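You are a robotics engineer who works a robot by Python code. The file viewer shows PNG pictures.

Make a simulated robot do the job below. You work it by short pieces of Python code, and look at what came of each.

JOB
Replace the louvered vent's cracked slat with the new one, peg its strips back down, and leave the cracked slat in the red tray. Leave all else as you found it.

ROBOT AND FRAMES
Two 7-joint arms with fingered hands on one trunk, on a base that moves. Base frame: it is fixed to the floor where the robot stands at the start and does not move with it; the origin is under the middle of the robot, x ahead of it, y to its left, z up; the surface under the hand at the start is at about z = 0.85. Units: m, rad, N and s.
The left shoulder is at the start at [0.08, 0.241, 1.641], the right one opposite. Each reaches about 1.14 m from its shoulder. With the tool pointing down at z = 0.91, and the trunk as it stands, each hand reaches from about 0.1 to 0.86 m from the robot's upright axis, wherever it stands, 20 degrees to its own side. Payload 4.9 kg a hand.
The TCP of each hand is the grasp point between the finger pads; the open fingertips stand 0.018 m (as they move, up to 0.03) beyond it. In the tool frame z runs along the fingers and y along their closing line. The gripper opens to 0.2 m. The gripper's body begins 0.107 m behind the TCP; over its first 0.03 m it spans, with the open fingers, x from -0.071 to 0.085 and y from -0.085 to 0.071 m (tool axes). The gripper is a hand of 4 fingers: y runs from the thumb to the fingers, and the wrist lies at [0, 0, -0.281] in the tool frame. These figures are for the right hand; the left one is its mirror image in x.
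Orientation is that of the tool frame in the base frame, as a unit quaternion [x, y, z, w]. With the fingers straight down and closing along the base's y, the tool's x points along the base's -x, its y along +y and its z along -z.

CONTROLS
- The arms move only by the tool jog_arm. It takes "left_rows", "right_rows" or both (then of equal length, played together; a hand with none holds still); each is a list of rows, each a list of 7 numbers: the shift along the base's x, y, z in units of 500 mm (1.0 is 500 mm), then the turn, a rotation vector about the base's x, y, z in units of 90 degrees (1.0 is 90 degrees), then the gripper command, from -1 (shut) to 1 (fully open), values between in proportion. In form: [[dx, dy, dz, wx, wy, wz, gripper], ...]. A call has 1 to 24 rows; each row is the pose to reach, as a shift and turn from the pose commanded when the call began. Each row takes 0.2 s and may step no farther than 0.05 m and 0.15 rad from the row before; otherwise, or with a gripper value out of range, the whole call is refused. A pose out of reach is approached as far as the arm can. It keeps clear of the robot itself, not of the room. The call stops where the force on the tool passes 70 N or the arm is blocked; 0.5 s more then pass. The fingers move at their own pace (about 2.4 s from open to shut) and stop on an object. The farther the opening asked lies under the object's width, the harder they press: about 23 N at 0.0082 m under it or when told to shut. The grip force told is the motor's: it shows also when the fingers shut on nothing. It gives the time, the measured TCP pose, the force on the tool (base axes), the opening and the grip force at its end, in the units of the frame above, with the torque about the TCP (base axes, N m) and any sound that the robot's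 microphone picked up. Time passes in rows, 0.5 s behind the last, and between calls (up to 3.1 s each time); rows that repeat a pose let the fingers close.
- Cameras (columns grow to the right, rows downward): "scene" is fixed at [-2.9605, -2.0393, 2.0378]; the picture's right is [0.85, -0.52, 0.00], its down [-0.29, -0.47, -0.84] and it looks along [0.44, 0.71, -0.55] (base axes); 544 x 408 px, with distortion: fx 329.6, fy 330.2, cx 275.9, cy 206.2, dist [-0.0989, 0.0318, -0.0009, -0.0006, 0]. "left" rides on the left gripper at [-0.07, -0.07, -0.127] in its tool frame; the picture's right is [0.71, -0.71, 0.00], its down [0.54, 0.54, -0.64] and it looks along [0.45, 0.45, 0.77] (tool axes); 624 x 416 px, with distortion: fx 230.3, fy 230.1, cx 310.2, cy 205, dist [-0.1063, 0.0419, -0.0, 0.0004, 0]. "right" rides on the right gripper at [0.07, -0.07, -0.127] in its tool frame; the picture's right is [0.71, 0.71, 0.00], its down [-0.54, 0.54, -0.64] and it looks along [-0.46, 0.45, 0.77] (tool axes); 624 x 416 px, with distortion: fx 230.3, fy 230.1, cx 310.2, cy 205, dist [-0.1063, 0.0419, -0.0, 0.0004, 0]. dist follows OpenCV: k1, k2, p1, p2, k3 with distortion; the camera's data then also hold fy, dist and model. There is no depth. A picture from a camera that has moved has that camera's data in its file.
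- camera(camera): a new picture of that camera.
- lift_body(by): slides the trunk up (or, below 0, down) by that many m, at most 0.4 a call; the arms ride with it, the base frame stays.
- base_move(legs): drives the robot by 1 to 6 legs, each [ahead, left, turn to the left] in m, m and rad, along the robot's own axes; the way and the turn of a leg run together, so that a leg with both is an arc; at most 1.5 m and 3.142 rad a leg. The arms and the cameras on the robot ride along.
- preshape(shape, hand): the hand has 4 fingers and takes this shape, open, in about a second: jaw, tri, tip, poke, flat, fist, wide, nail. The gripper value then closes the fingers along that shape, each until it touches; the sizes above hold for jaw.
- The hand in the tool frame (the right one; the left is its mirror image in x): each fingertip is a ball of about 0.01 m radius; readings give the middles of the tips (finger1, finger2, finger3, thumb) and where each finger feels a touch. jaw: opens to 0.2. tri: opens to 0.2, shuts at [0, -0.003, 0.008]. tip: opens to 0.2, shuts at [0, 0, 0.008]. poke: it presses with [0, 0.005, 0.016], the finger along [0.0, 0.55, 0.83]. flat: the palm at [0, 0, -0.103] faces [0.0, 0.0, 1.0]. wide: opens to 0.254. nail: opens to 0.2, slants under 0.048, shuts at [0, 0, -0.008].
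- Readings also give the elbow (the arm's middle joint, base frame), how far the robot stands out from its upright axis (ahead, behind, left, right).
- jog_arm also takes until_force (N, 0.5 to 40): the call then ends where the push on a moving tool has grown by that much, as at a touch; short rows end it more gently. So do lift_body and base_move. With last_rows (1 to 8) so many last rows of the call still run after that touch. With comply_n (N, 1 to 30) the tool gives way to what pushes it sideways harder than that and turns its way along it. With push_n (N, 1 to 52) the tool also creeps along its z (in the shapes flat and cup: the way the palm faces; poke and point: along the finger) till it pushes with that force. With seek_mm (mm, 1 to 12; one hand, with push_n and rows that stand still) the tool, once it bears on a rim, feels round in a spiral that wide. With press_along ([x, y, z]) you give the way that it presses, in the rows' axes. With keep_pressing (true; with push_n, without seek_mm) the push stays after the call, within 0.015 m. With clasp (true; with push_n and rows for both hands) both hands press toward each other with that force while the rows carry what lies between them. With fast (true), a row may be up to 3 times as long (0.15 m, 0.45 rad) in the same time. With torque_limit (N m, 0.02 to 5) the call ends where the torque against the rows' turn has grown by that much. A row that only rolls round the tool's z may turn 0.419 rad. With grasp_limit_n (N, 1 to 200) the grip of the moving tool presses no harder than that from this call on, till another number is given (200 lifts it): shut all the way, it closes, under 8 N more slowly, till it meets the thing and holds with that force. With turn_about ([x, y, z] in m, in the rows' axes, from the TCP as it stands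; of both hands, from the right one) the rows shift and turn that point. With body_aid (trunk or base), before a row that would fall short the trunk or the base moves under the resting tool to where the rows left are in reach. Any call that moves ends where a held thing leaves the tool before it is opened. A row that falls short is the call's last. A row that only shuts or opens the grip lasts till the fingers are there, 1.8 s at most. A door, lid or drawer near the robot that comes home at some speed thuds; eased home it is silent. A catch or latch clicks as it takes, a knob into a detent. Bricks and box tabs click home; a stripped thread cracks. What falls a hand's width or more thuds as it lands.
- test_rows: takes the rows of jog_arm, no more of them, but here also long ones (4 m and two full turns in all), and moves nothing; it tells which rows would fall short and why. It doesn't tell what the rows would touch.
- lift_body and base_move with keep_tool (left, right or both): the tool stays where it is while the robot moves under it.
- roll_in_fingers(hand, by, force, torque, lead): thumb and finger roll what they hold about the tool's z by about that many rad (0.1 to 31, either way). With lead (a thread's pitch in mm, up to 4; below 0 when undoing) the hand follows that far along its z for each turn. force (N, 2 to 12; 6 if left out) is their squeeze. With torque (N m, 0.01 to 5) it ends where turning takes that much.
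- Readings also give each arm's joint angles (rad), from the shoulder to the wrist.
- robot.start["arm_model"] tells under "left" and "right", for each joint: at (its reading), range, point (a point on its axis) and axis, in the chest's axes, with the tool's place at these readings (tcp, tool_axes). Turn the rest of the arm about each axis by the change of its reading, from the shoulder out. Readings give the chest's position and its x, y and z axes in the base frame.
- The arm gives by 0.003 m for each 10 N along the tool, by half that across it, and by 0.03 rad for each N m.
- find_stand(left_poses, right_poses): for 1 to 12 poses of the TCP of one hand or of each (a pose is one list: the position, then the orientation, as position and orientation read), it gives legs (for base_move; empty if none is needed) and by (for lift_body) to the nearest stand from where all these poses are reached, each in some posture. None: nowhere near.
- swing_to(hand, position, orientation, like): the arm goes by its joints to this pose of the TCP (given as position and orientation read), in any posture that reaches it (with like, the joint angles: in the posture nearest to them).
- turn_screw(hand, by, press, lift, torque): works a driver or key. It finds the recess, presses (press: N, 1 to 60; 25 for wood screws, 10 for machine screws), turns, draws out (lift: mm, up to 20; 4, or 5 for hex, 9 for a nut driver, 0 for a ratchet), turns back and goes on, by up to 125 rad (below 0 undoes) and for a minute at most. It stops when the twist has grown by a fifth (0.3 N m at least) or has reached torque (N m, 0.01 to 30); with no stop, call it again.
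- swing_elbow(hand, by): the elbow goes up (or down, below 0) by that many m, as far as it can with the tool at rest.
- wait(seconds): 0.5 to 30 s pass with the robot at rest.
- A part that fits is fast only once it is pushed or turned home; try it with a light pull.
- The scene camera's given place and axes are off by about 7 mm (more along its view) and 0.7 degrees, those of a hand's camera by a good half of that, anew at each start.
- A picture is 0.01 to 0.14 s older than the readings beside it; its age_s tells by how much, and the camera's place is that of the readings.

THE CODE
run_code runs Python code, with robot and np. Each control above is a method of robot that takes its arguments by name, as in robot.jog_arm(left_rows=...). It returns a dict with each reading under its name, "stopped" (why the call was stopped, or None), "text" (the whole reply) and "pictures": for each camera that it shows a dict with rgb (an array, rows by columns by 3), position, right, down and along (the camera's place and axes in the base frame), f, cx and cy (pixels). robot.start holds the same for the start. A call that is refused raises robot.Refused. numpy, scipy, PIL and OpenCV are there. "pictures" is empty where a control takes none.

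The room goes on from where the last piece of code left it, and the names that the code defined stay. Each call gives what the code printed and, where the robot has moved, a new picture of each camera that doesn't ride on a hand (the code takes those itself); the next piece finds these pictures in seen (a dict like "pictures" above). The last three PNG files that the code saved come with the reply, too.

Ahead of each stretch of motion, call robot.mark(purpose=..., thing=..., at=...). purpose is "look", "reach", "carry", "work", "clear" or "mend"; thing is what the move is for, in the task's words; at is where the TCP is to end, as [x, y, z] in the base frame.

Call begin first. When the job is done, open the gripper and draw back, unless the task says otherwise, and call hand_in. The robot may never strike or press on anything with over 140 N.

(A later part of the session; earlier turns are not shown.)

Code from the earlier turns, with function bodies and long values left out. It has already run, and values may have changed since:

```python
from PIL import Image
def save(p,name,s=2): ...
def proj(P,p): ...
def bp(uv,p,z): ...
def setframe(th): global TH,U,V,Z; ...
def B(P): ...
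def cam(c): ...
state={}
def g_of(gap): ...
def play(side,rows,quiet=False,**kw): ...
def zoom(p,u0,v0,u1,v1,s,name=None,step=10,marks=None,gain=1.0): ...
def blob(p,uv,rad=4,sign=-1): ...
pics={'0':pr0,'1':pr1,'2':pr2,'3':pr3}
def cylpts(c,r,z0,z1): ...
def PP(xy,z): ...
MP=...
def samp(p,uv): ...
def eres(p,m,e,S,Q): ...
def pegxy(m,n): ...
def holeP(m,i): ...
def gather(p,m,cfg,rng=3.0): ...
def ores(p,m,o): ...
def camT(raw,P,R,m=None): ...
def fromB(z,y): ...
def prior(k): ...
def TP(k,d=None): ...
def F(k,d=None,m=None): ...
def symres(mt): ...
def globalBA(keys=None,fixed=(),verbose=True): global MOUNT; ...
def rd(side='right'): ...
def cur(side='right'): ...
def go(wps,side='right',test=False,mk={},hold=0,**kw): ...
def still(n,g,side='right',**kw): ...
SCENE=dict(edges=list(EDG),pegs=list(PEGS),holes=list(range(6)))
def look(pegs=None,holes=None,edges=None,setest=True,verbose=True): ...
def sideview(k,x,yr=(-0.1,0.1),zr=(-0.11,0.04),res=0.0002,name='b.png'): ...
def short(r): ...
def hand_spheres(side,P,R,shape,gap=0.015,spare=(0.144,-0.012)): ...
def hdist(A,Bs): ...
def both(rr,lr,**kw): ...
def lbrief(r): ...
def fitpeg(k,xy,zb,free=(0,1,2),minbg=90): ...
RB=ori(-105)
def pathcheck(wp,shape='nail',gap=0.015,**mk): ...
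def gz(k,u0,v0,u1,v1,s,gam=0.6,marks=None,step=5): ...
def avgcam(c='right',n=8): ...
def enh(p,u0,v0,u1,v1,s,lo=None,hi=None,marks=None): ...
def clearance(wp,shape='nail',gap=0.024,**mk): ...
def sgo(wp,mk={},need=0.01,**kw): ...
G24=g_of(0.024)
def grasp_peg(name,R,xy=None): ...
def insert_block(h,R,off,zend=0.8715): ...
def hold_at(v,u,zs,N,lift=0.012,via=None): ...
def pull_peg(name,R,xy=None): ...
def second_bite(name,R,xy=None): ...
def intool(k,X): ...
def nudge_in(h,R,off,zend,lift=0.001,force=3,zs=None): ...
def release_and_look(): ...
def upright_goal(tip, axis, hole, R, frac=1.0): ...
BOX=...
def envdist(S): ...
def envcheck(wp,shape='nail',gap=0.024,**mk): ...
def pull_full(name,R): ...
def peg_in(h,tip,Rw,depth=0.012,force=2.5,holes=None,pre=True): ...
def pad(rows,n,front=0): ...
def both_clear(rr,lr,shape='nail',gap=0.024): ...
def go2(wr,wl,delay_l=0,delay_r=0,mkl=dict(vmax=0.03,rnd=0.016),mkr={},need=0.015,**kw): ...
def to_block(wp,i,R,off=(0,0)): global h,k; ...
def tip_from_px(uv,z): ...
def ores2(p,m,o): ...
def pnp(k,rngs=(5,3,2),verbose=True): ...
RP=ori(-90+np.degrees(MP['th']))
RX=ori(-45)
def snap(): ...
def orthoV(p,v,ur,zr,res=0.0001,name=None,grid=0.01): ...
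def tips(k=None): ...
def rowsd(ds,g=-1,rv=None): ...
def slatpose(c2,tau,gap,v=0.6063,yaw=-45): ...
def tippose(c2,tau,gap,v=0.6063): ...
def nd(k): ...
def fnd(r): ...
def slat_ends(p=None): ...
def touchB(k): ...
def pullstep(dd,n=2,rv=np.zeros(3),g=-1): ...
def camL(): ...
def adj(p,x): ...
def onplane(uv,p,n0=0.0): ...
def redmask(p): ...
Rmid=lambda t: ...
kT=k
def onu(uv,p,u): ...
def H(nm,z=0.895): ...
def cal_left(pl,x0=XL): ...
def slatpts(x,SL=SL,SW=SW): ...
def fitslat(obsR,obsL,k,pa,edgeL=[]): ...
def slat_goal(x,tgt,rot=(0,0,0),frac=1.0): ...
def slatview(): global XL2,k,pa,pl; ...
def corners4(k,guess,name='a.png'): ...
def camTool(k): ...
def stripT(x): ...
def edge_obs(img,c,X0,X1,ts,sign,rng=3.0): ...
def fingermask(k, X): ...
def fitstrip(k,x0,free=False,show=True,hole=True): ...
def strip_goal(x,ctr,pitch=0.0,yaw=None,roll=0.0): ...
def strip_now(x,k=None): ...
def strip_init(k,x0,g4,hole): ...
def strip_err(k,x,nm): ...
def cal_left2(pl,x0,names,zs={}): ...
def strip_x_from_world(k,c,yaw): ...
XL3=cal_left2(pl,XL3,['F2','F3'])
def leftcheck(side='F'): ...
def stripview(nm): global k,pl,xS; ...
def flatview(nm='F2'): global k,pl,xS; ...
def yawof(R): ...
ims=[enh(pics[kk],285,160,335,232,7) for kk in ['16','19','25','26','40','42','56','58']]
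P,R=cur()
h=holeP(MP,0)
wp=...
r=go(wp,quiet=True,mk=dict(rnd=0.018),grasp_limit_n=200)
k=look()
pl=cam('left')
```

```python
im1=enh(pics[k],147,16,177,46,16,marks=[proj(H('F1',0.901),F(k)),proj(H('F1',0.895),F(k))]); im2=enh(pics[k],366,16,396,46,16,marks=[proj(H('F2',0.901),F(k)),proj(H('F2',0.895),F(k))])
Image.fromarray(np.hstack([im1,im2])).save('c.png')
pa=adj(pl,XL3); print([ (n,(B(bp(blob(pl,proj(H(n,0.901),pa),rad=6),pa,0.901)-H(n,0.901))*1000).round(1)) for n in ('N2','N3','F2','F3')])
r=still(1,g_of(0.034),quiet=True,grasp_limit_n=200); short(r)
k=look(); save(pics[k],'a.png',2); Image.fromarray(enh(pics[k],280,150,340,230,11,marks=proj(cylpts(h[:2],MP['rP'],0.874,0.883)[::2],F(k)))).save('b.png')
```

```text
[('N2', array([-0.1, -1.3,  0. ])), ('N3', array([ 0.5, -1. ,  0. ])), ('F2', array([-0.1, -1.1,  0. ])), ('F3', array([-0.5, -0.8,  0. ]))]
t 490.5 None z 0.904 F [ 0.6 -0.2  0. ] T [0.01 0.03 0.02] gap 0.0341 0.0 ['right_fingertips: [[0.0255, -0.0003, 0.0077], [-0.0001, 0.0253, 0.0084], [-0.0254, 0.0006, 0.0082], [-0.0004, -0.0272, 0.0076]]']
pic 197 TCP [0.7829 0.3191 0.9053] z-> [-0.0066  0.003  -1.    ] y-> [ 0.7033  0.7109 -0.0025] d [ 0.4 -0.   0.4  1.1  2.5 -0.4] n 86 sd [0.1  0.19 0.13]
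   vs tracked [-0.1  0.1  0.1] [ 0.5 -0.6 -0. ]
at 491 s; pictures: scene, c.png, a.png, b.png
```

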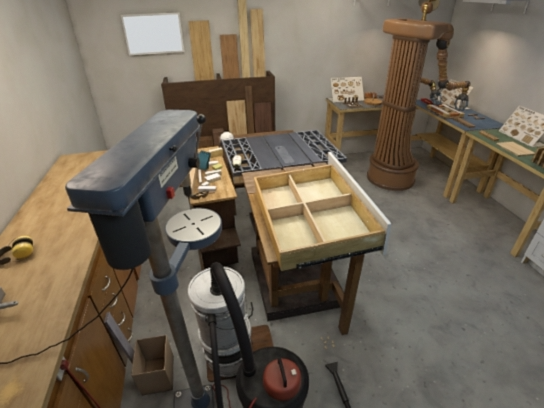

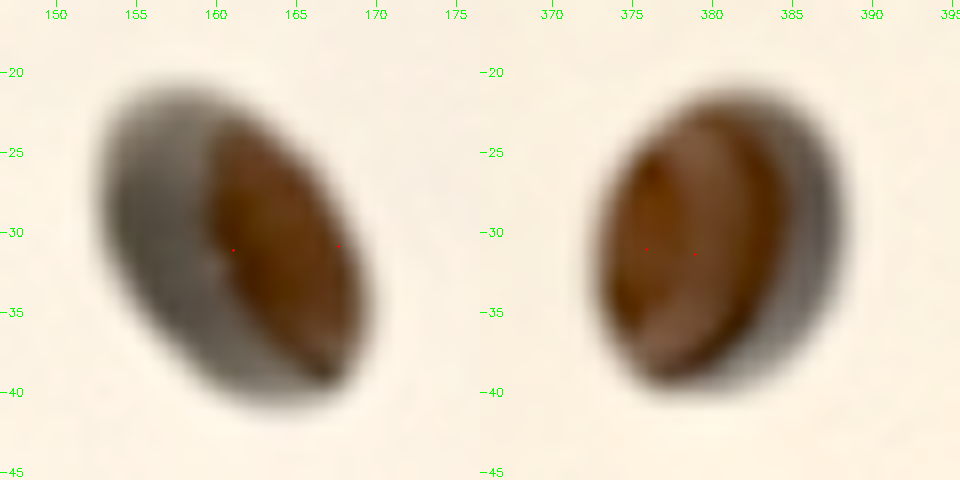

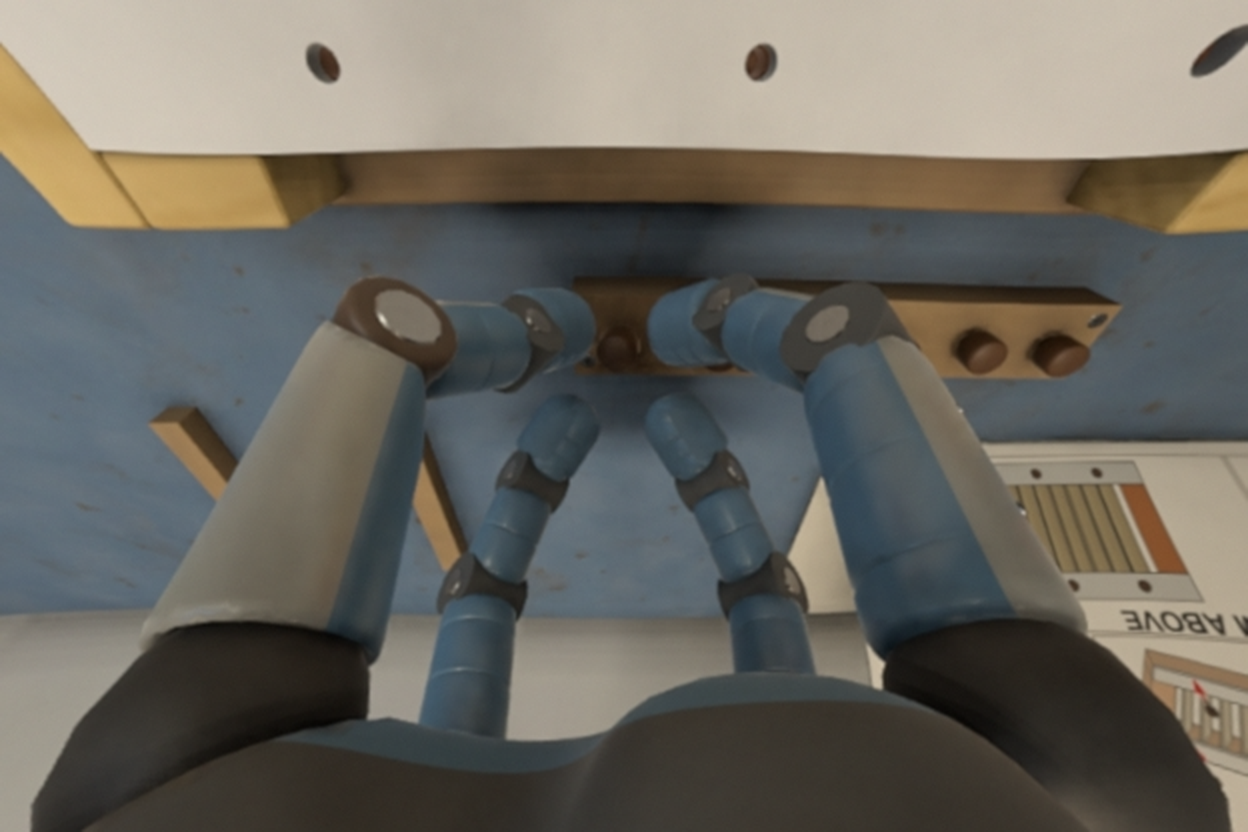

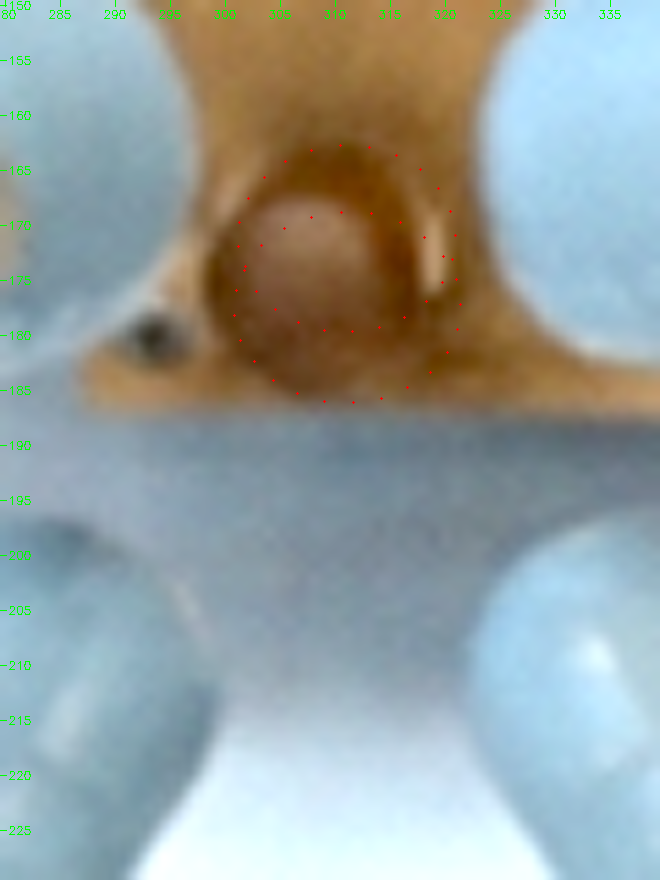

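```python
G25=g_of(0.025)
r=go([(PP(h,0.896),RX,G25,0.008),(PP(h,0.8897),RX,G25,0.004)],quiet=True,mk=dict(acc=0.004,rnd=0.003,wmax=0.3)); short(r)
k=look(); Image.fromarray(enh(pics[k],280,150,340,230,11,marks=proj(cylpts(h[:2],MP['rP'],0.874,0.883)[::2],F(k)))).save('b.png'); print(intool(k,h))
```

```text
t 491.8 None z 0.8889 F [-0.2 -0.3  0.1] T [ 0.01 -0.01  0.01] gap 0.0248 0.1 ['right_fingertips: [[0.0178, 0.0006, 0.0051], [-0.0004, 0.0184, 0.0057], [-0.0194, 0.0004, 0.007], [0.0, -0.0215, 0.0063]]']
pic 198 TCP [0.7815 0.3187 0.89  ] z-> [ 0.0038  0.0018 -1.    ] y-> [0.709  0.7052 0.004 ] d [ 0.3 -0.5  0.4 -0.5  0.2  0.8] n 71 sd [0.11 0.32 0.27]
   vs tracked [-0.2 -1.1  0.3] [ 1.9 -3.8 -2.6]
[ 0.6  0.9 20.9]
at 492 s; pictures: scene, b.png
```

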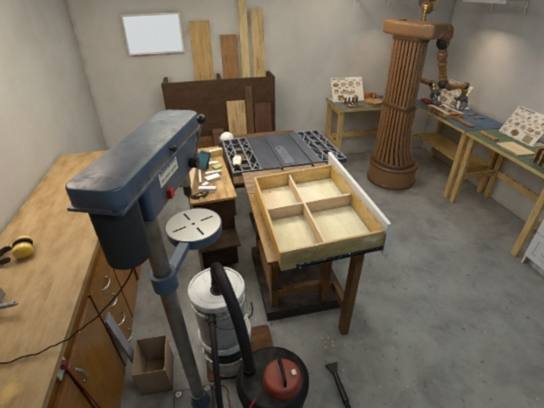

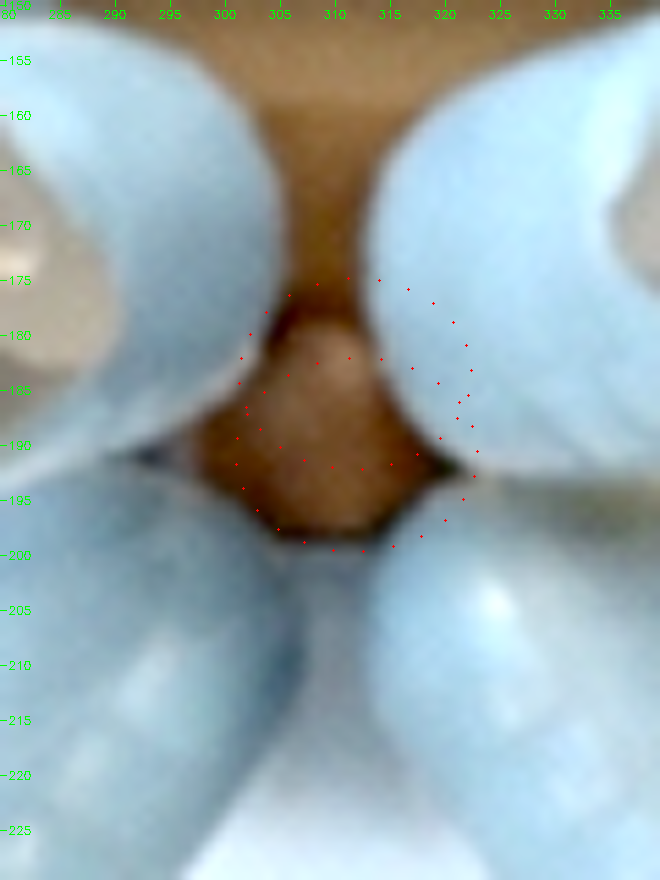

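```python
P,R=cur()
r=go([(PP(h,0.8862)-U*0.0005,R,G25,0.002)],quiet=True,until_force=3,mk=dict(acc=0.003,wmax=0.3)); short(r)
r=still(1,-1,quiet=True,grasp_limit_n=9); short(r)
k=look(); Image.fromarray(enh(pics[k],280,150,340,230,11,marks=proj(cylpts(h[:2],MP['rP'],0.874,0.883)[::2],F(k)))).save('b.png'); print(intool(k,h))
```

```text
t 492.4 None z 0.8877 F [ 0.7 -0.3  1.4] T [-0.02  0.02 -0.02] gap 0.0259 0.2 ['right_fingertips: [[0.0226, 0.0001, 0.0079], [0.0, 0.0211, 0.0076], [-0.0233, 0.0003, 0.008], [0.0, -0.0233, 0.0073]]', 'right_touch: [-, -, [-0.0211, -0.0031, 0.0196], -]']
t 493.5 None z 0.888 F [ 0.2 -0.5  2.7] T [-0.05 -0.08  0.01] gap 0.012 8.8 ['right_fingertips: [[0.0151, -0.0001, 0.0082], [0.0002, 0.0154, 0.0079], [-0.0153, -0.0009, 0.0077], [0.0003, -0.0159, 0.0081]]', 'right_touch: [[0.0079, -0.0008, 0.0076], [0.0003, 0.0079, 0.0094], [-0.0084, -0.0003, 0.0102], [-0.0002, -0.0079, 0.0074]]']
pic 199 TCP [0.7826 0.32   0.8881] z-> [ 0.0035  0.0018 -1.    ] y-> [0.709  0.7052 0.0038] d [ 0.3 -1.2  0.1 -1.4  0.7  0.8] n 74 sd [0.1  0.31 0.26]
   vs tracked [0.9 0.8 1.9] [-0.   0.3 -0.1]
[ 0.5 -0.9 19. ]
at 493 s; pictures: scene, b.png
```

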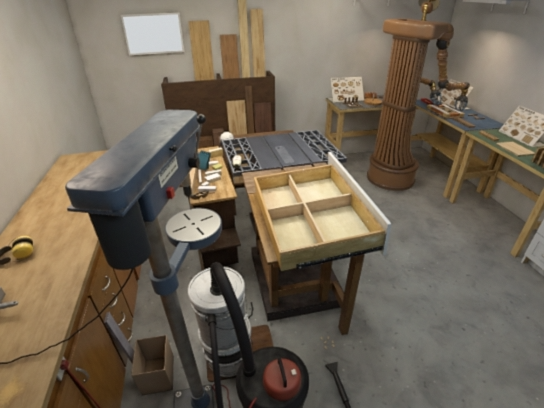

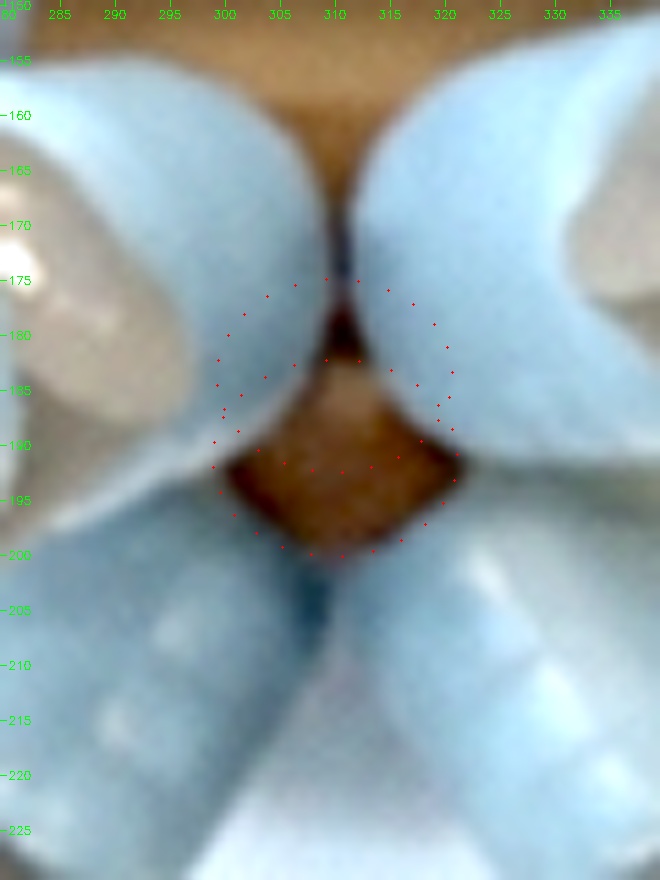

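```python
P,R=cur(); TIP=np.array([0.0003,-0.0005,0.032]); hh=H('F2',0.9011)+U*0.0004
Ph=hh-RX.apply(TIP)+Z*0.006
wp=[(P+Z*0.02,R,-1,0.008),(P+Z*0.058-V*0.01,RX,-1,0.025),(Ph+Z*0.012+V*0.01,RX,-1,0.025),(Ph,RX,-1,0.008)]
print(clearance(wp,'jaw',0.012,rnd=0.014))
robot.mark(purpose='carry',thing='peg to the far strip',at=(Ph-Z*0.018).tolist())
r=go(wp,quiet=True,mk=dict(rnd=0.014,acc=0.01)); short(r)
k=look(); save(pics[k],'a.png',2); Image.fromarray(enh(pics[k],285,145,335,215,12,marks=proj(hh,F(k)))).save('b.png'); print(intool(k,hh))
pl=cam('left'); pa=adj(pl,XL3); zoom(pl,170,0,260,60,12,'l.png',step=10,marks=[proj(hh,pa),proj(TP(k)[0]+TP(k)[1].apply(TIP),pa)],gain=1.5)
```

```text
0.0962
t 496.2 None z 0.936 F [-0.1 -0.3 -0.3] T [-0.02 -0.01  0.01] gap 0.0121 8.8 ['right_fingertips: [[0.0151, -0.0001, 0.0082], [0.0002, 0.0154, 0.0079], [-0.0153, -0.0009, 0.0077], [0.0003, -0.0159, 0.0081]]', 'right_touch: [[0.0073, -0.0023, 0.0082], [0.0005, 0.0078, 0.008], [-0.0081, 0.0002, 0.0077], [0.0006, -0.0084, 0.0081]]']
pic 200 TCP [0.6898 0.3511 0.9377] z-> [-2.4e-03 -6.0e-04 -1.0e+00] y-> [ 0.71    0.7042 -0.0021] d [-0.3  0.5  0.8 -2.5  1.9 -1. ] n 148 sd [0.17 0.19 0.09]
   vs tracked [-0.7  0.6 -1.4] [-0.6  2.4 -4.1]
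[-0.7 -0.4 36.6]
at 496 s; pictures: scene, a.png, b.png, l.png
```

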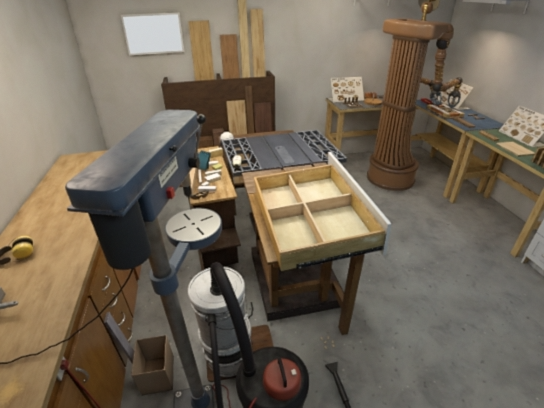

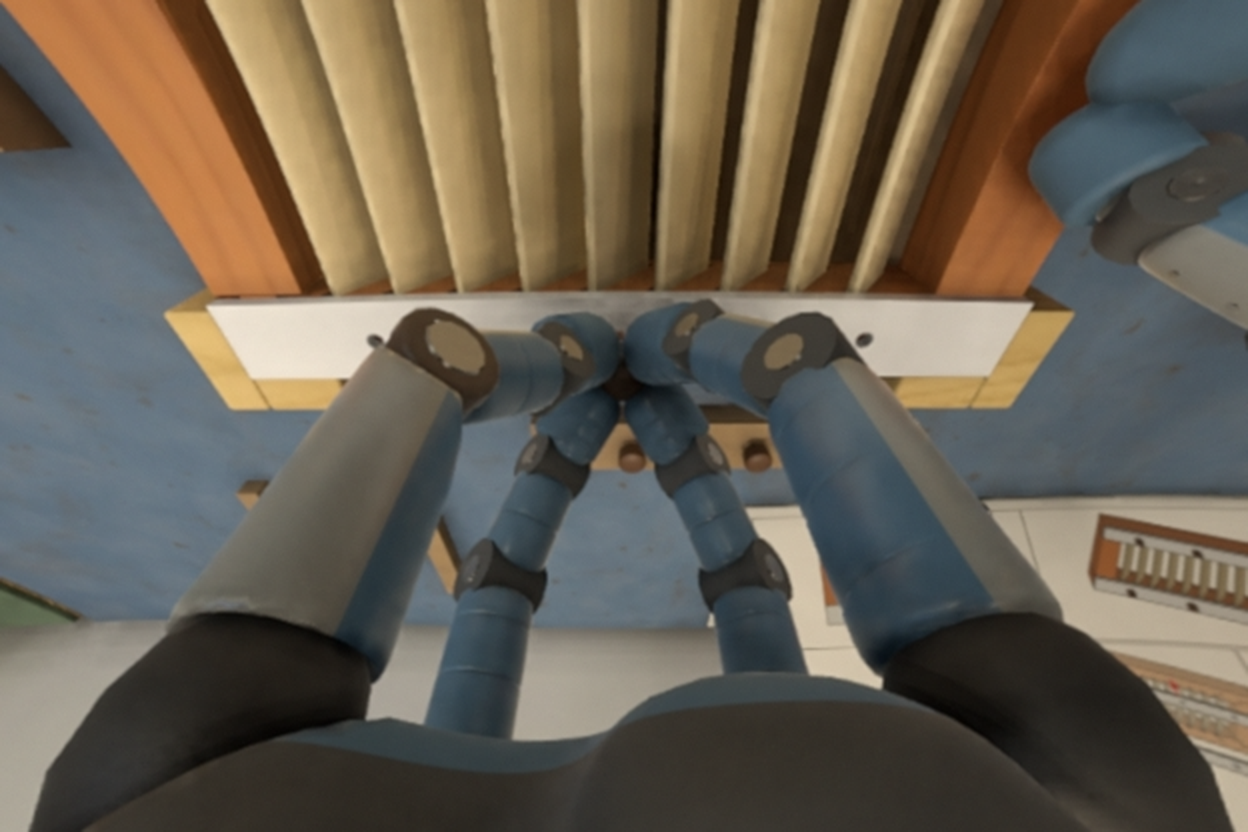

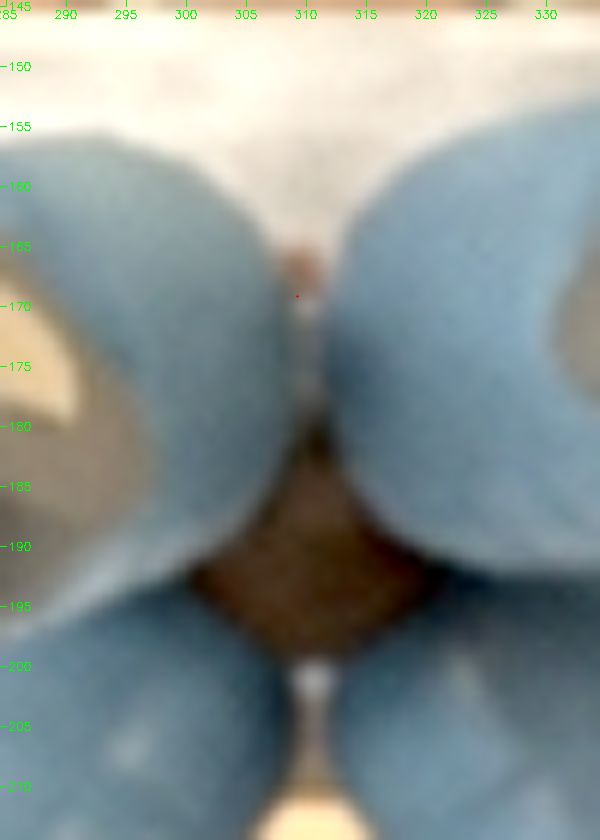

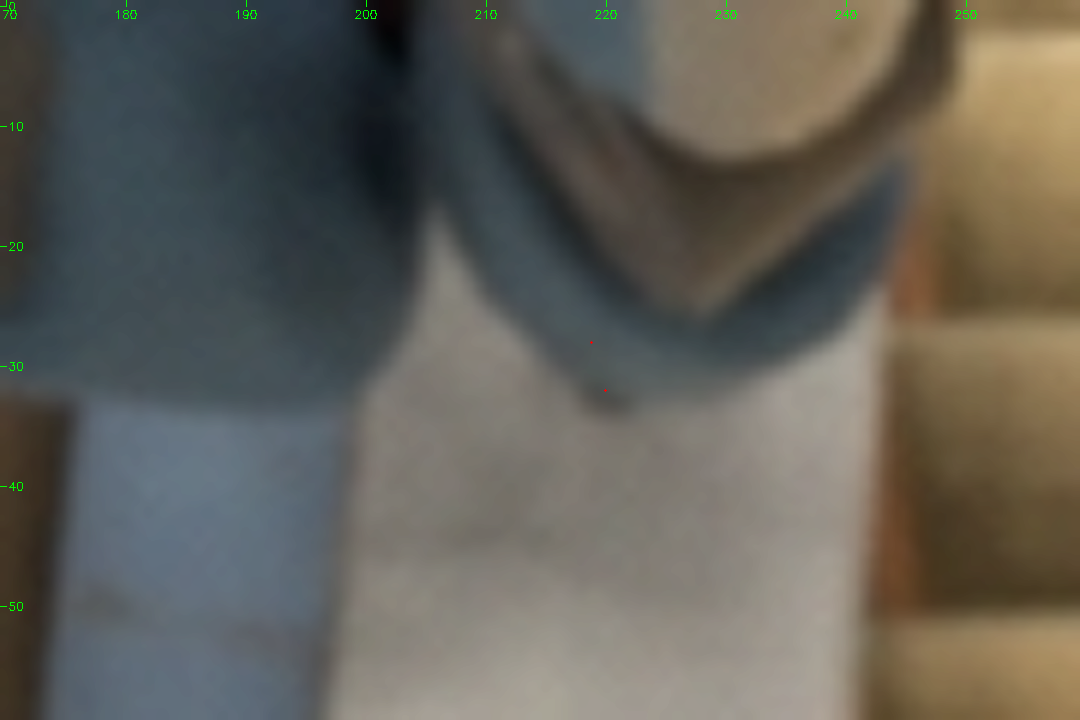

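```python
pv=avgcam('right',10)
def enh2(p,box,s,lo,hi): return enh(p,*box,s,lo=lo,hi=hi)
box=(295,158,326,212)
im=np.hstack([enh2(pics['199'],box,16,10,130),enh2(pv,box,16,10,130)]); Image.fromarray(im).save('b.png')
A=pv['f32']
for row in range(160,204): print(row,A[row,310].round().astype(int),A[row,311].round().astype(int),'|',pics['199']['rgb'][row,310])
c=camTool(k)
for z in (0.005,0.014,0.02,0.032): print(z,proj(np.array([0,0,z]),c).round(1),proj(np.array([0.0055,-0.0055,z]),c).round(1),proj(np.array([0.0018,-0.0018,z]),c).round(1))
```

```text
160 [96 90 81] [96 90 81] | [47 34 21]
161 [95 90 81] [94 89 80] | [45 32 19]
162 [97 91 82] [96 90 81] | [44 31 20]
163 [98 92 83] [99 92 84] | [42 30 18]
164 [97 89 80] [98 91 82] | [39 27 16]
165 [86 76 66] [90 81 73] | [36 26 16]
166 [69 55 45] [77 66 57] | [32 23 15]
167 [61 46 37] [67 56 49] | [28 21 15]
168 [55 44 37] [59 50 46] | [26 22 18]
169 [55 49 44] [55 51 48] | [23 21 19]
170 [60 58 55] [55 55 54] | [22 20 20]
171 [49 49 48] [44 46 48] | [21 20 21]
172 [39 40 41] [36 39 41] | [21 21 22]
173 [35 37 38] [34 37 39] | [20 21 23]
174 [33 35 36] [32 35 36] | [20 21 23]
175 [32 34 35] [30 32 34] | [24 24 26]
176 [33 35 35] [31 33 34] | [25 24 26]
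177 [33 34 33] [31 32 32] | [24 22 23]
178 [30 30 29] [28 28 27] | [20 16 16]
179 [25 24 22] [22 21 19] | [16 11 10]
180 [20 19 17] [17 15 13] | [14  9  7]
181 [17 15 12] [14 11  9] | [15 10  7]
182 [15 12  9] [13 10  7] | [21 15 11]
183 [18 14 11] [18 14 10] | [30 24 19]
184 [23 17 13] [24 18 13] | [35 28 21]
185 [26 20 15] [27 20 15] | [38 30 23]
186 [28 21 16] [29 21 16] | [40 30 23]
187 [29 22 16] [29 22 16] | [37 27 20]
188 [28 21 15] [28 20 14] | [34 25 18]
189 [25 18 12] [24 17 12] | [33 23 16]
190 [23 16 11] [22 15 10] | [32 21 15]
191 [23 16 11] [22 15 10] | [31 21 14]
192 [23 16 10] [22 15  9] | [31 21 15]
193 [23 16 10] [22 15  9] | [29 21 15]
194 [23 15 10] [21 14  9] | [29 19 14]
195 [23 15 11] [22 15 10] | [28 18 13]
196 [23 16 11] [23 16 11] | [29 19 13]
197 [24 16 11] [23 16 11] | [29 20 14]
198 [23 16 12] [22 15 11] | [28 20 15]
199 [24 20 17] [24 20 17] | [27 21 18]
200 [40 38 37] [43 41 40] | [26 23 24]
201 [56 55 54] [61 61 60] | [25 25 29]
202 [51 50 48] [57 56 54] | [23 28 32]
203 [42 40 36] [47 45 42] | [23 30 35]
0.005 [310.4 192.6] [310.4 183.4] [310.4 189.7]
0.014 [310.4 185.2] [310.4 176.1] [310.4 182.2]
0.02 [310.3 180.5] [310.3 171.6] [310.3 177.6]
0.032 [310.3 172. ] [310.3 163.3] [310.3 169.2]
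at 496 s; pictures: b.png
```

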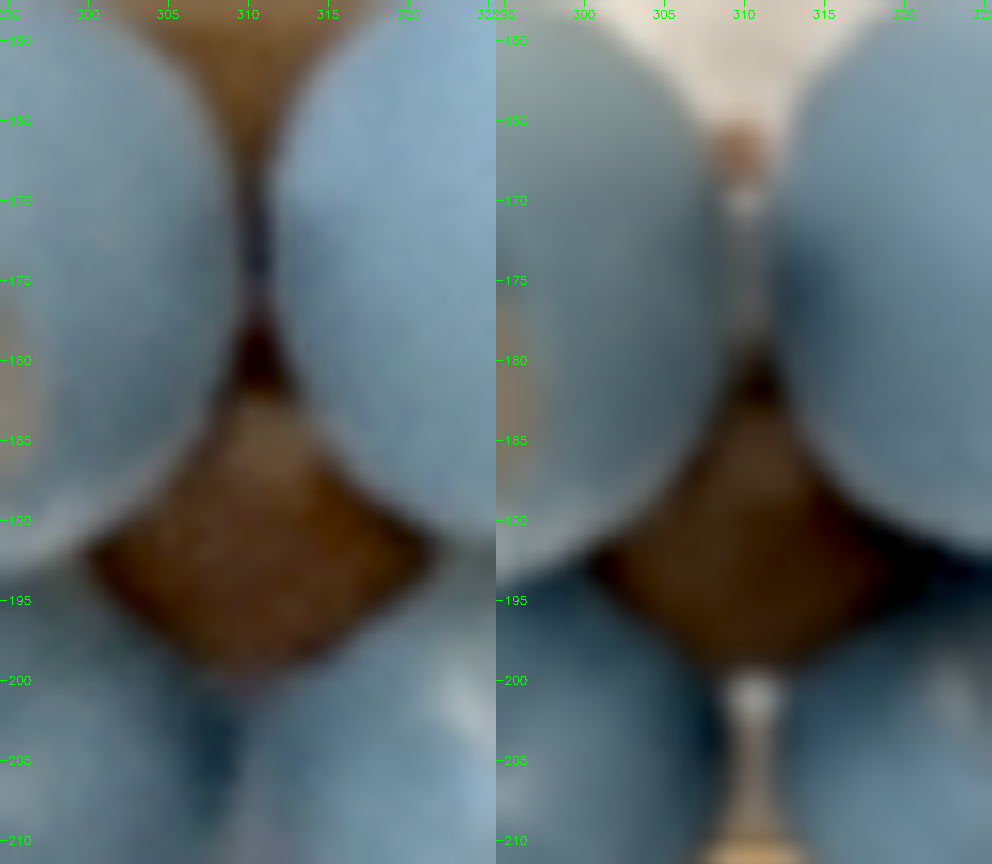

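```python
TIP=np.array([0.0001,-0.0002,0.032])
def insert(hh,TIP,depth=0.0118,force=3):
    P,R=cur(); d=hh-(P+R.apply(TIP)); print('tip to hole',(B(d)*1000).round(1)); T=P+d
    robot.mark(purpose='work',thing='peg into its hole in the strip',at=(T-Z*depth).tolist())
    r=go([(T+Z*0.0018,R,-1,0.0018),(T-Z*0.003,R,-1,0.0015),(T-Z*depth,R,-1,0.003)],until_force=force,mk=dict(rnd=0.0006,acc=0.004),quiet=True); short(r); return r
r=insert(hh,TIP)
k=look(); Image.fromarray(enh(pics[k],285,150,335,215,12,marks=proj(hh,F(k)))).save('b.png'); print(intool(k,hh))
```

```text
tip to hole [ 0.4 -0.7 -4.6]
t 498.8 stopped in row 8 (right hand): the force on the tool changed by as much as was asked; the commanded pose now lies on the row's line, as far along as the tool got z 0.9217 F [-0.  -0.2 -0.6] T [-0.04 -0.03  0.  ] gap 0.0121 9.4 ['right_fingertips: [[0.0151, -0.0001, 0.0082], [0.0002, 0.0154, 0.0079], [-0.0153, -0.0009, 0.0077], [0.0003, -0.0159, 0.0081]]', 'right_touch: [[0.0083, 0.0001, 0.0081], [-0.0002, 0.0085, 0.008], [-0.0081, -0.0005, 0.0077], [0.0002, -0.0073, 0.0077]]']
pic 201 TCP [0.6901 0.3507 0.9228] z-> [-1.2e-03 -9.0e-04 -1.0e+00] y-> [ 0.7102  0.704  -0.0015] d [ 0.2  1.1  0.4 -2.7  0.7 -0.2] n 148 sd [0.16 0.17 0.08]
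   vs tracked [1.1 1.  1.1] [-1.3 -0.7  0. ]
[-0.2 -0.4 21.7]
at 499 s; pictures: scene, b.png
```

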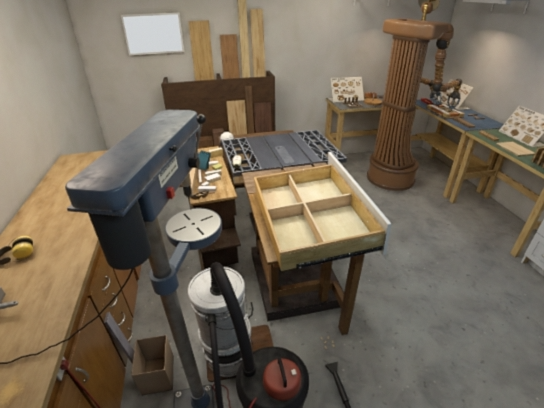

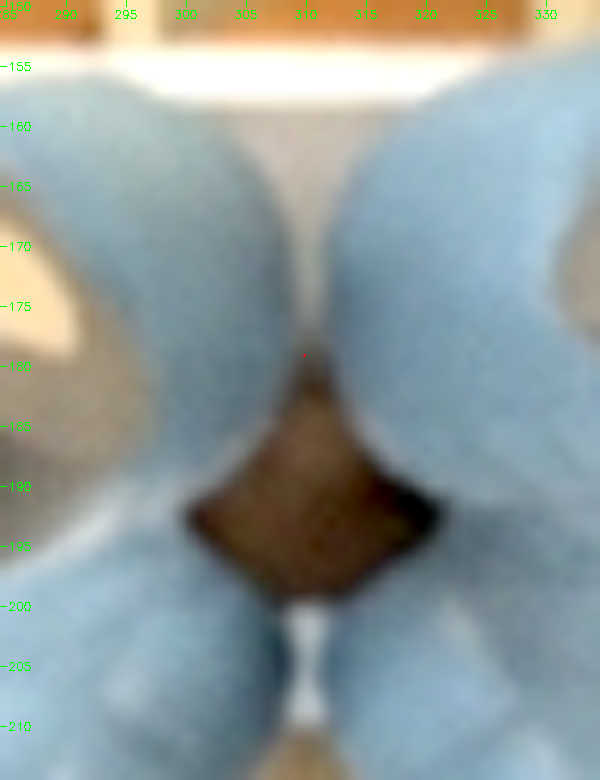

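```python
P,R=cur()
r=still(1,g_of(0.024),quiet=True,grasp_limit_n=200); short(r)
k=look(); Image.fromarray(enh(pics[k],285,155,335,215,14,marks=proj(cylpts(hh[:2],MP['rP'],0.9021,0.9104)[::2],F(k)))).save('a.png')
print(fitpeg(k,hh[:2],0.906,minbg=40))
```

```text
t 500.3 None z 0.9218 F [ 0.4 -0.2  0.3] T [-0.02  0.   -0.01] gap 0.0232 0.0 ['right_fingertips: [[0.0218, 0.0003, 0.0079], [0.0, 0.0219, 0.0074], [-0.0223, 0.0, 0.008], [-0.0004, -0.0208, 0.0084]]']
pic 202 TCP [0.6899 0.351  0.9229] z-> [-0.0021 -0.     -1.    ] y-> [ 0.71    0.7042 -0.0015] d [ 0.2  1.1  0.4 -3.   1.5  0.2] n 146 sd [0.16 0.17 0.08]
   vs tracked [-0.2  0.3  0.1] [0.9 0.9 0.4]
(array([0.76916517, 0.1112593 , 0.9090558 ]), 2)
at 500 s; pictures: scene, a.png
```

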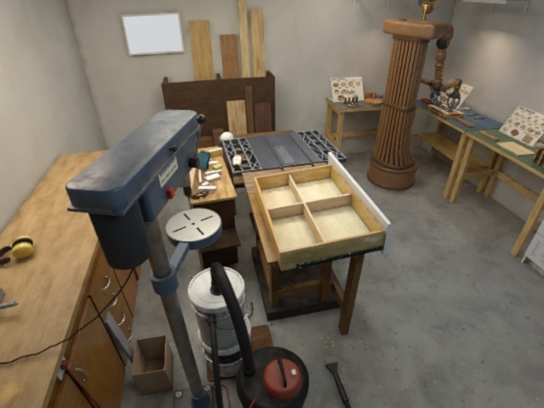

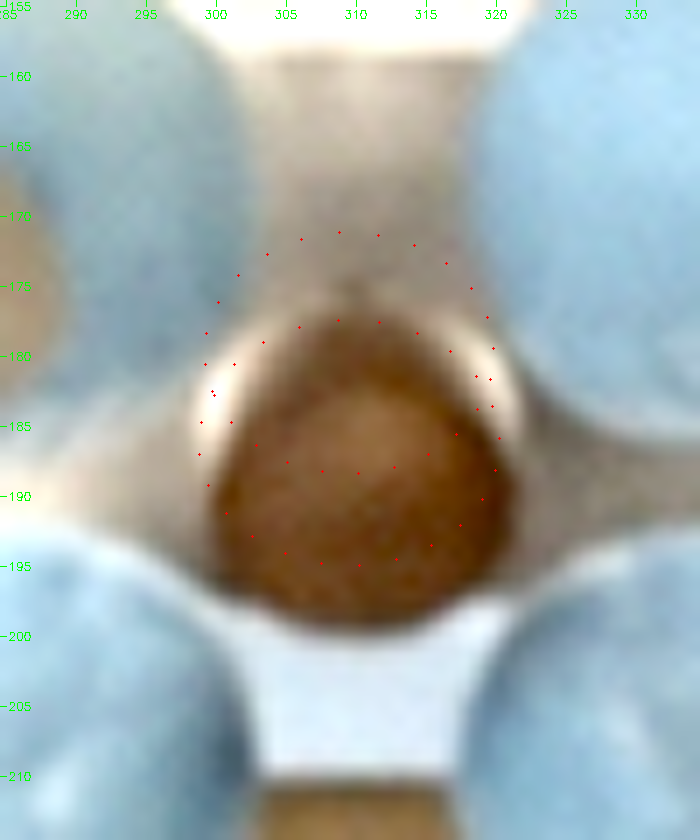

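```python
P,R=cur()
robot.mark(purpose='work',thing='peg, pressing it home',at=PP(hh,0.925).tolist())
r=go([(PP(hh,0.9355),R,G24,0.006)],quiet=True,mk=dict(acc=0.006))
r=still(1,-1,quiet=True,grasp_limit_n=200); short(r)
r=still(4,-1,quiet=True,push_n=25); short(r); print(r['text'][:600])
k=look(); Image.fromarray(enh(pics[k],285,155,335,215,14,marks=proj(cylpts(hh[:2],MP['rP'],0.9021,0.9104)[::2],F(k)))).save('a.png'); lbrief(r)
```

```text
t 502.6 None z 0.9365 F [-0.1 -0.1  0.1] T [-0.    0.01  0.  ] gap 0.0 4.9 ['right_fingertips: [[0.0119, 0.0009, 0.0097], [0.0002, 0.0109, 0.0096], [-0.0109, 0.0007, 0.0102], [0.0, -0.0107, 0.0091]]']
t 503.9 None z 0.926 F [ 0.3 -1.2 10.5] T [-0.05 -0.03 -0.03] gap 0.0 4.5 ['right_fingertips: [[0.0119, 0.0009, 0.0097], [0.0001, 0.0096, 0.0103], [-0.0103, -0.0006, 0.0111], [-0.0001, -0.0102, 0.0096]]', 'heard: snap']
t: 503.9
left_position: [0.7335, 0.281, 0.9155]
left_orientation: [0.484, 0.78, -0.386, 0.094]
left_ft_force: [0.8, -1.0, 10.2]
left_mean force: [0.2, -0.49, 9.45]
left_still pressing with: 10
left_ft_torque: [0.02, 0.01, 0.01]
left_finger_gap: 0.0003
left_finger_force: 0.1
left_shape: jaw
left_fingertips: [[-0.0127, -0.0019, 0.0088], [-0.0029, 0.0107, 0.0089], [0.0104, -0.0006, 0.0078], [0.0005, -0.0123, 0.009]]
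left_touch: [-, -, [0.0116, 0.0029, 0.0112], -]
left_joint angles: [0.614, 0.497, -1.351, 1.147, 1.361, -1.213, 0.737]
left_elbow: [0.4537, 0.6668, 1.2524]
right_position: [0.7665, 0.
pic 203 TCP [0.6907 0.3503 0.9266] z-> [ 3.e-03  8.e-04 -1.e+00] y-> [0.7102 0.704  0.0027] d [-0.4  0.8  0.5 -2.9  0.2 -3. ] n 157 sd [0.15 0.17 0.08]
   vs tracked [-0.5  0.3  0.6] [-2.6 -0.1 -2.7]
L None [0.6064 0.4992 0.9155] F [ 0.3 -0.4  9.4] T [0.02 0.02 0.01] 0.0003 ['left_fingertips: [[-0.0127, -0.0019, 0.0088], [-0.0029, 0.0107, 0.0089], [0.0104, -0.0006, 0.0078], [0.0005, -0.0123, 0.009]]', 'left_touch: [-, -, [0.0116, 0.0029, 0.0112], -]']
at 504 s; pictures: scene, a.png
```

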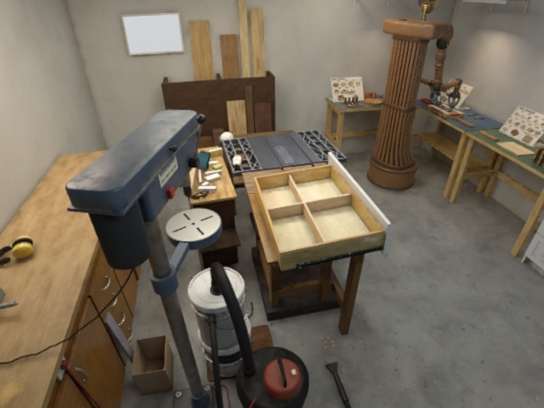

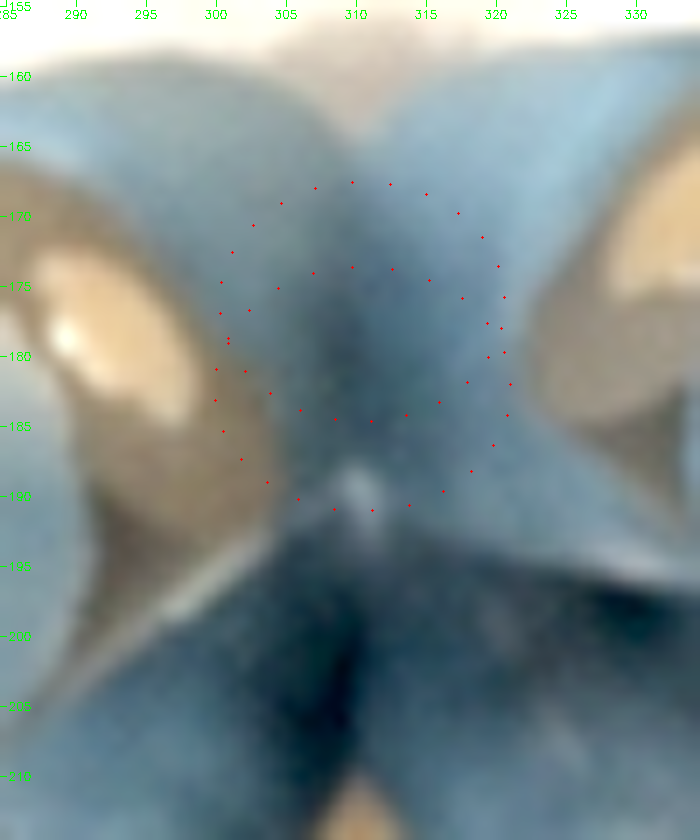

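```python
print('\n'.join(l for l in r['text'].split('\n') if not l.startswith('left')))
P,R=cur()
r=still(1,G24,quiet=True); short(r)
k=look(); Image.fromarray(enh(pics[k],285,155,335,215,14,marks=proj(cylpts(hh[:2],MP['rP'],0.9021,0.9104)[::2],F(k)))).save('a.png')
```

```text
t: 503.9
right_position: [0.7665, 0.1126, 0.926]
right_orientation: [0.527, 0.85, 0.002, 0.001]
right_ft_force: [-1.8, -1.1, 17.0]
right_mean force: [-0.08, -1.21, 10.47]
right_ft_torque: [-0.06, -0.01, -0.03]
right_finger_gap: 0.0
right_finger_force: 4.5
right_shape: jaw
right_fingertips: [[0.0119, 0.0009, 0.0097], [0.0001, 0.0096, 0.0103], [-0.0103, -0.0006, 0.0111], [-0.0001, -0.0102, 0.0096]]
right_joint angles: [-0.108, 0.12, 0.072, 1.562, -0.007, -1.677, -0.417]
right_elbow: [0.3479, 0.0962, 1.2013]
right joints allow a turn about the tool's z of: [3.491, -2.618]
trunk travel left (down, up): [-0.66, 0.18]
robot x, y, heading: [0.1721, 0.3293, 0.009]
stands out: [0.682, 0.3, 0.428, 0.327]
chest position: [0.1748, 0.3277, 1.643]
chest axes: [[1.0, 0.0041, -0.0018], [-0.0041, 1.0, -0.0003], [0.0018, 0.0003, 1.0]]
heard: snap
stops so far: 1, the hardest at 88 N
t 506.0 None z 0.9271 F [-0.2  0.1  0.6] T [-0.02 -0.02 -0.01] gap 0.0227 0.0 ['right_fingertips: [[0.0221, -0.0004, 0.008], [0.0004, 0.0216, 0.0079], [-0.0212, 0.0004, 0.0081], [-0.0003, -0.0219, 0.0078]]']
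pic 204 TCP [0.6921 0.3508 0.928 ] z-> [ 1.7e-03  1.0e-04 -1.0e+00] y-> [0.7101 0.7041 0.0012] d [ 0.   1.   0.7 -3.1  1.1 -1.5] n 144 sd [0.16 0.18 0.08]
   vs tracked [1.5 0.5 1.4] [-0.7  1.3  0.3]
at 506 s; pictures: scene, a.png
```

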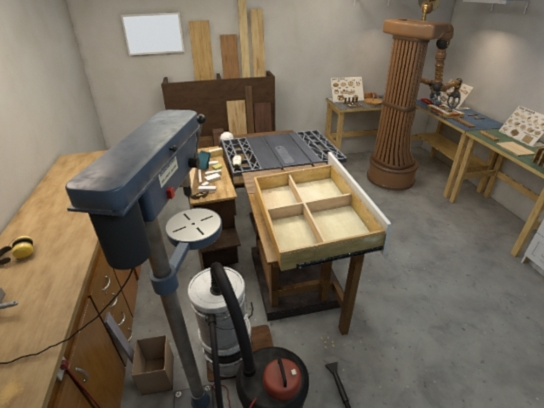

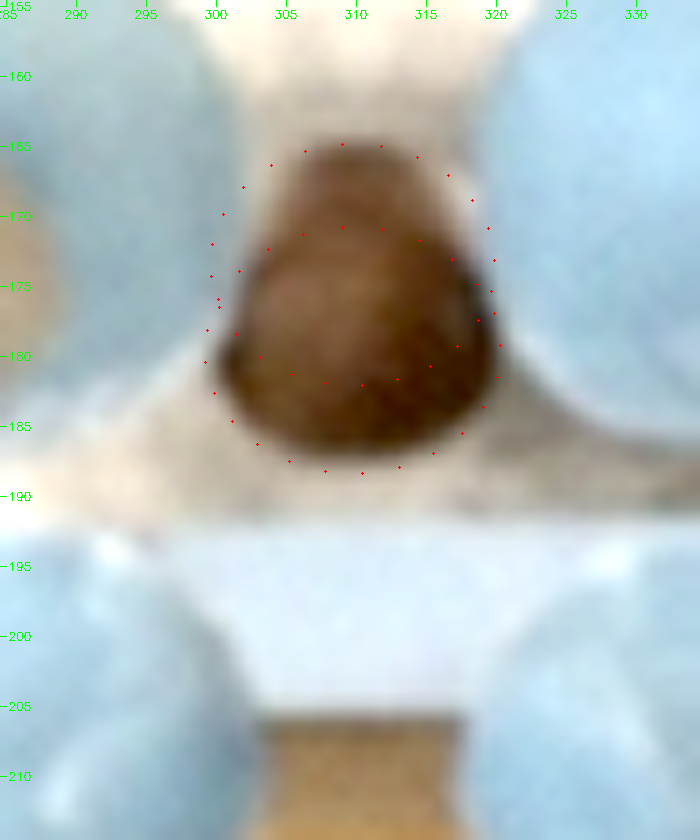

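```python
P,R=cur()
robot.mark(purpose='work',thing='peg, a light pull to check it',at=PP(hh,0.924).tolist())
r=go([(PP(hh,0.9205),R,G24,0.004)],quiet=True,mk=dict(acc=0.005)); short(r)
r=still(1,-1,quiet=True,grasp_limit_n=12); short(r)
P,R=cur()
r=go([(P+Z*0.003,R,-1,0.0015)],quiet=True,mk=dict(acc=0.003),hold=2); short(r)
k=look(); Image.fromarray(enh(pics[k],285,155,335,215,14,marks=proj(cylpts(hh[:2],MP['rP'],0.9021,0.9104)[::2],F(k)))).save('a.png')
```

```text
t 506.8 None z 0.9181 F [ 2.7 -1.6 18.2] T [-0.09  0.    0.05] gap 0.0239 0.0 ['right_fingertips: [[0.0212, 0.0004, 0.0082], [-0.0006, 0.0229, 0.0081], [-0.0212, 0.0004, 0.0081], [0.0004, -0.0209, 0.0082]]', 'right_touch: [[0.0191, -0.001, 0.0189], [0.0021, 0.0201, 0.0185], [-0.0193, -0.003, 0.0199], [-0.0023, -0.0221, 0.0184]]']
t 507.5 None z 0.9182 F [ 1.9 -0.9 17.4] T [-0.01 -0.04  0.03] gap 0.0134 0.0 ['right_fingertips: [[0.0152, 0.0, 0.0078], [-0.0004, 0.018, 0.0083], [-0.0164, -0.0006, 0.0084], [0.0006, -0.0157, 0.0079]]', 'right_touch: [[0.0125, -0.0032, 0.0179], [0.0006, 0.0136, 0.0186], [-0.0137, -0.0021, 0.0171], [0.0013, -0.0152, 0.0176]]']
t 508.8 None z 0.9181 F [ 1.6 -0.2  7.1] T [-0.03 -0.06  0.01] gap 0.0134 4.6 ['right_fingertips: [[0.0128, -0.0008, 0.0069], [-0.0001, 0.0162, 0.0071], [-0.0164, -0.0001, 0.007], [0.0001, -0.0138, 0.0067]]', 'right_touch: [[0.0061, 0.0002, 0.011], [0.0003, 0.0113, 0.0126], [-0.011, -0.0006, 0.012], [0.0003, -0.0083, 0.0108]]']
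pic 205 TCP [0.6878 0.3511 0.9192] z-> [ 5.3e-03  1.0e-04 -1.0e+00] y-> [0.7111 0.7031 0.0038] d [ 0.4 -0.1  0.4 -3.4 -0.  -1.2] n 153 sd [0.15 0.16 0.07]
   vs tracked [-2.2  0.7 -4.3] [ 0.  -3.6 -1.4]
at 509 s; pictures: scene, a.png
```

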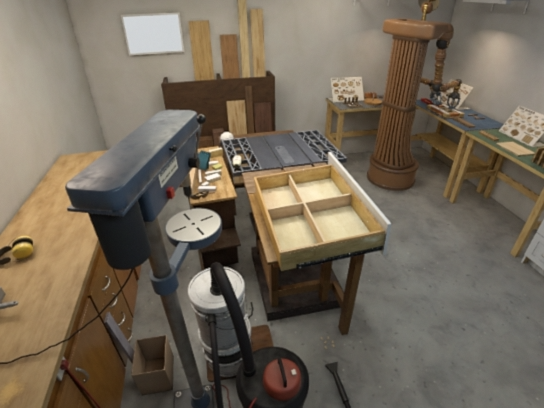

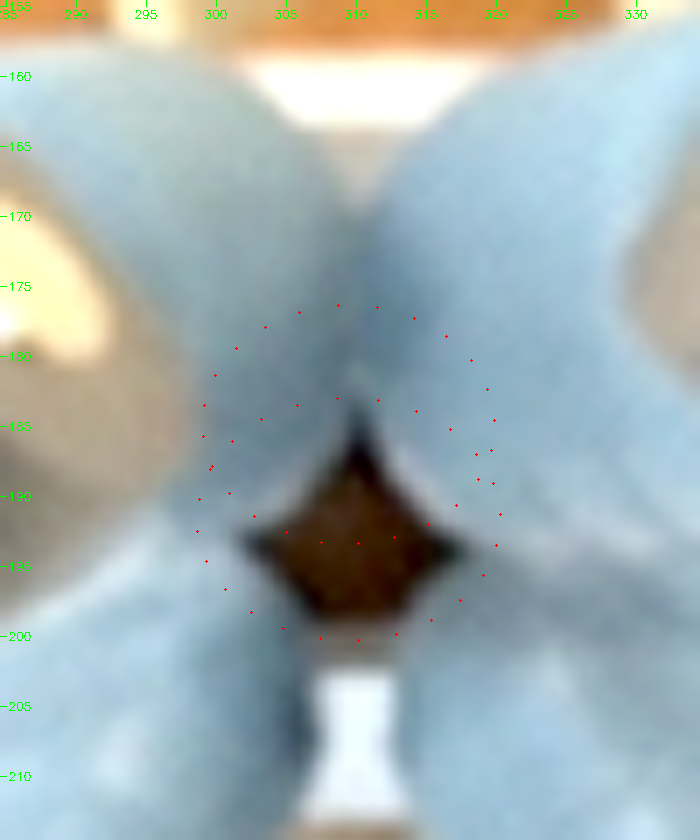

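```python
for dz in (0.003,0.0015,0.0015):
    r=play('right',[[0,0,dz/0.5,0,0,0,-1]]*2,quiet=True); short(r)
    if r['right_mean force'][2]<-2 or 'pop' in r['text']: break
k=look(); Image.fromarray(enh(pics[k],285,155,335,215,14,marks=proj(cylpts(hh[:2],MP['rP'],0.9021,0.9104)[::2],F(k)))).save('a.png')
```

```text
t 509.4 None z 0.9184 F [2.7 2.  3.5] T [ 0.03 -0.01  0.01] gap 0.0138 4.4 ['right_fingertips: [[0.0128, -0.0008, 0.0069], [0.0009, 0.0161, 0.0073], [-0.0164, -0.0001, 0.007], [0.0001, -0.0138, 0.0067]]', 'right_touch: [[0.0055, 0.0003, 0.0103], [0.0003, 0.0085, 0.0103], [-0.0088, -0.0006, 0.0099], [0.0002, -0.0062, 0.0097]]']
Traceback (most recent call last):
  File "code222", line 3, in <module>
    if r['right_mean force'][2]<-2 or 'pop' in r['text']: break
       ~^^^^^^^^^^^^^^^^^^^^
KeyError: 'right_mean force'
at 509 s; pictures: scene
```

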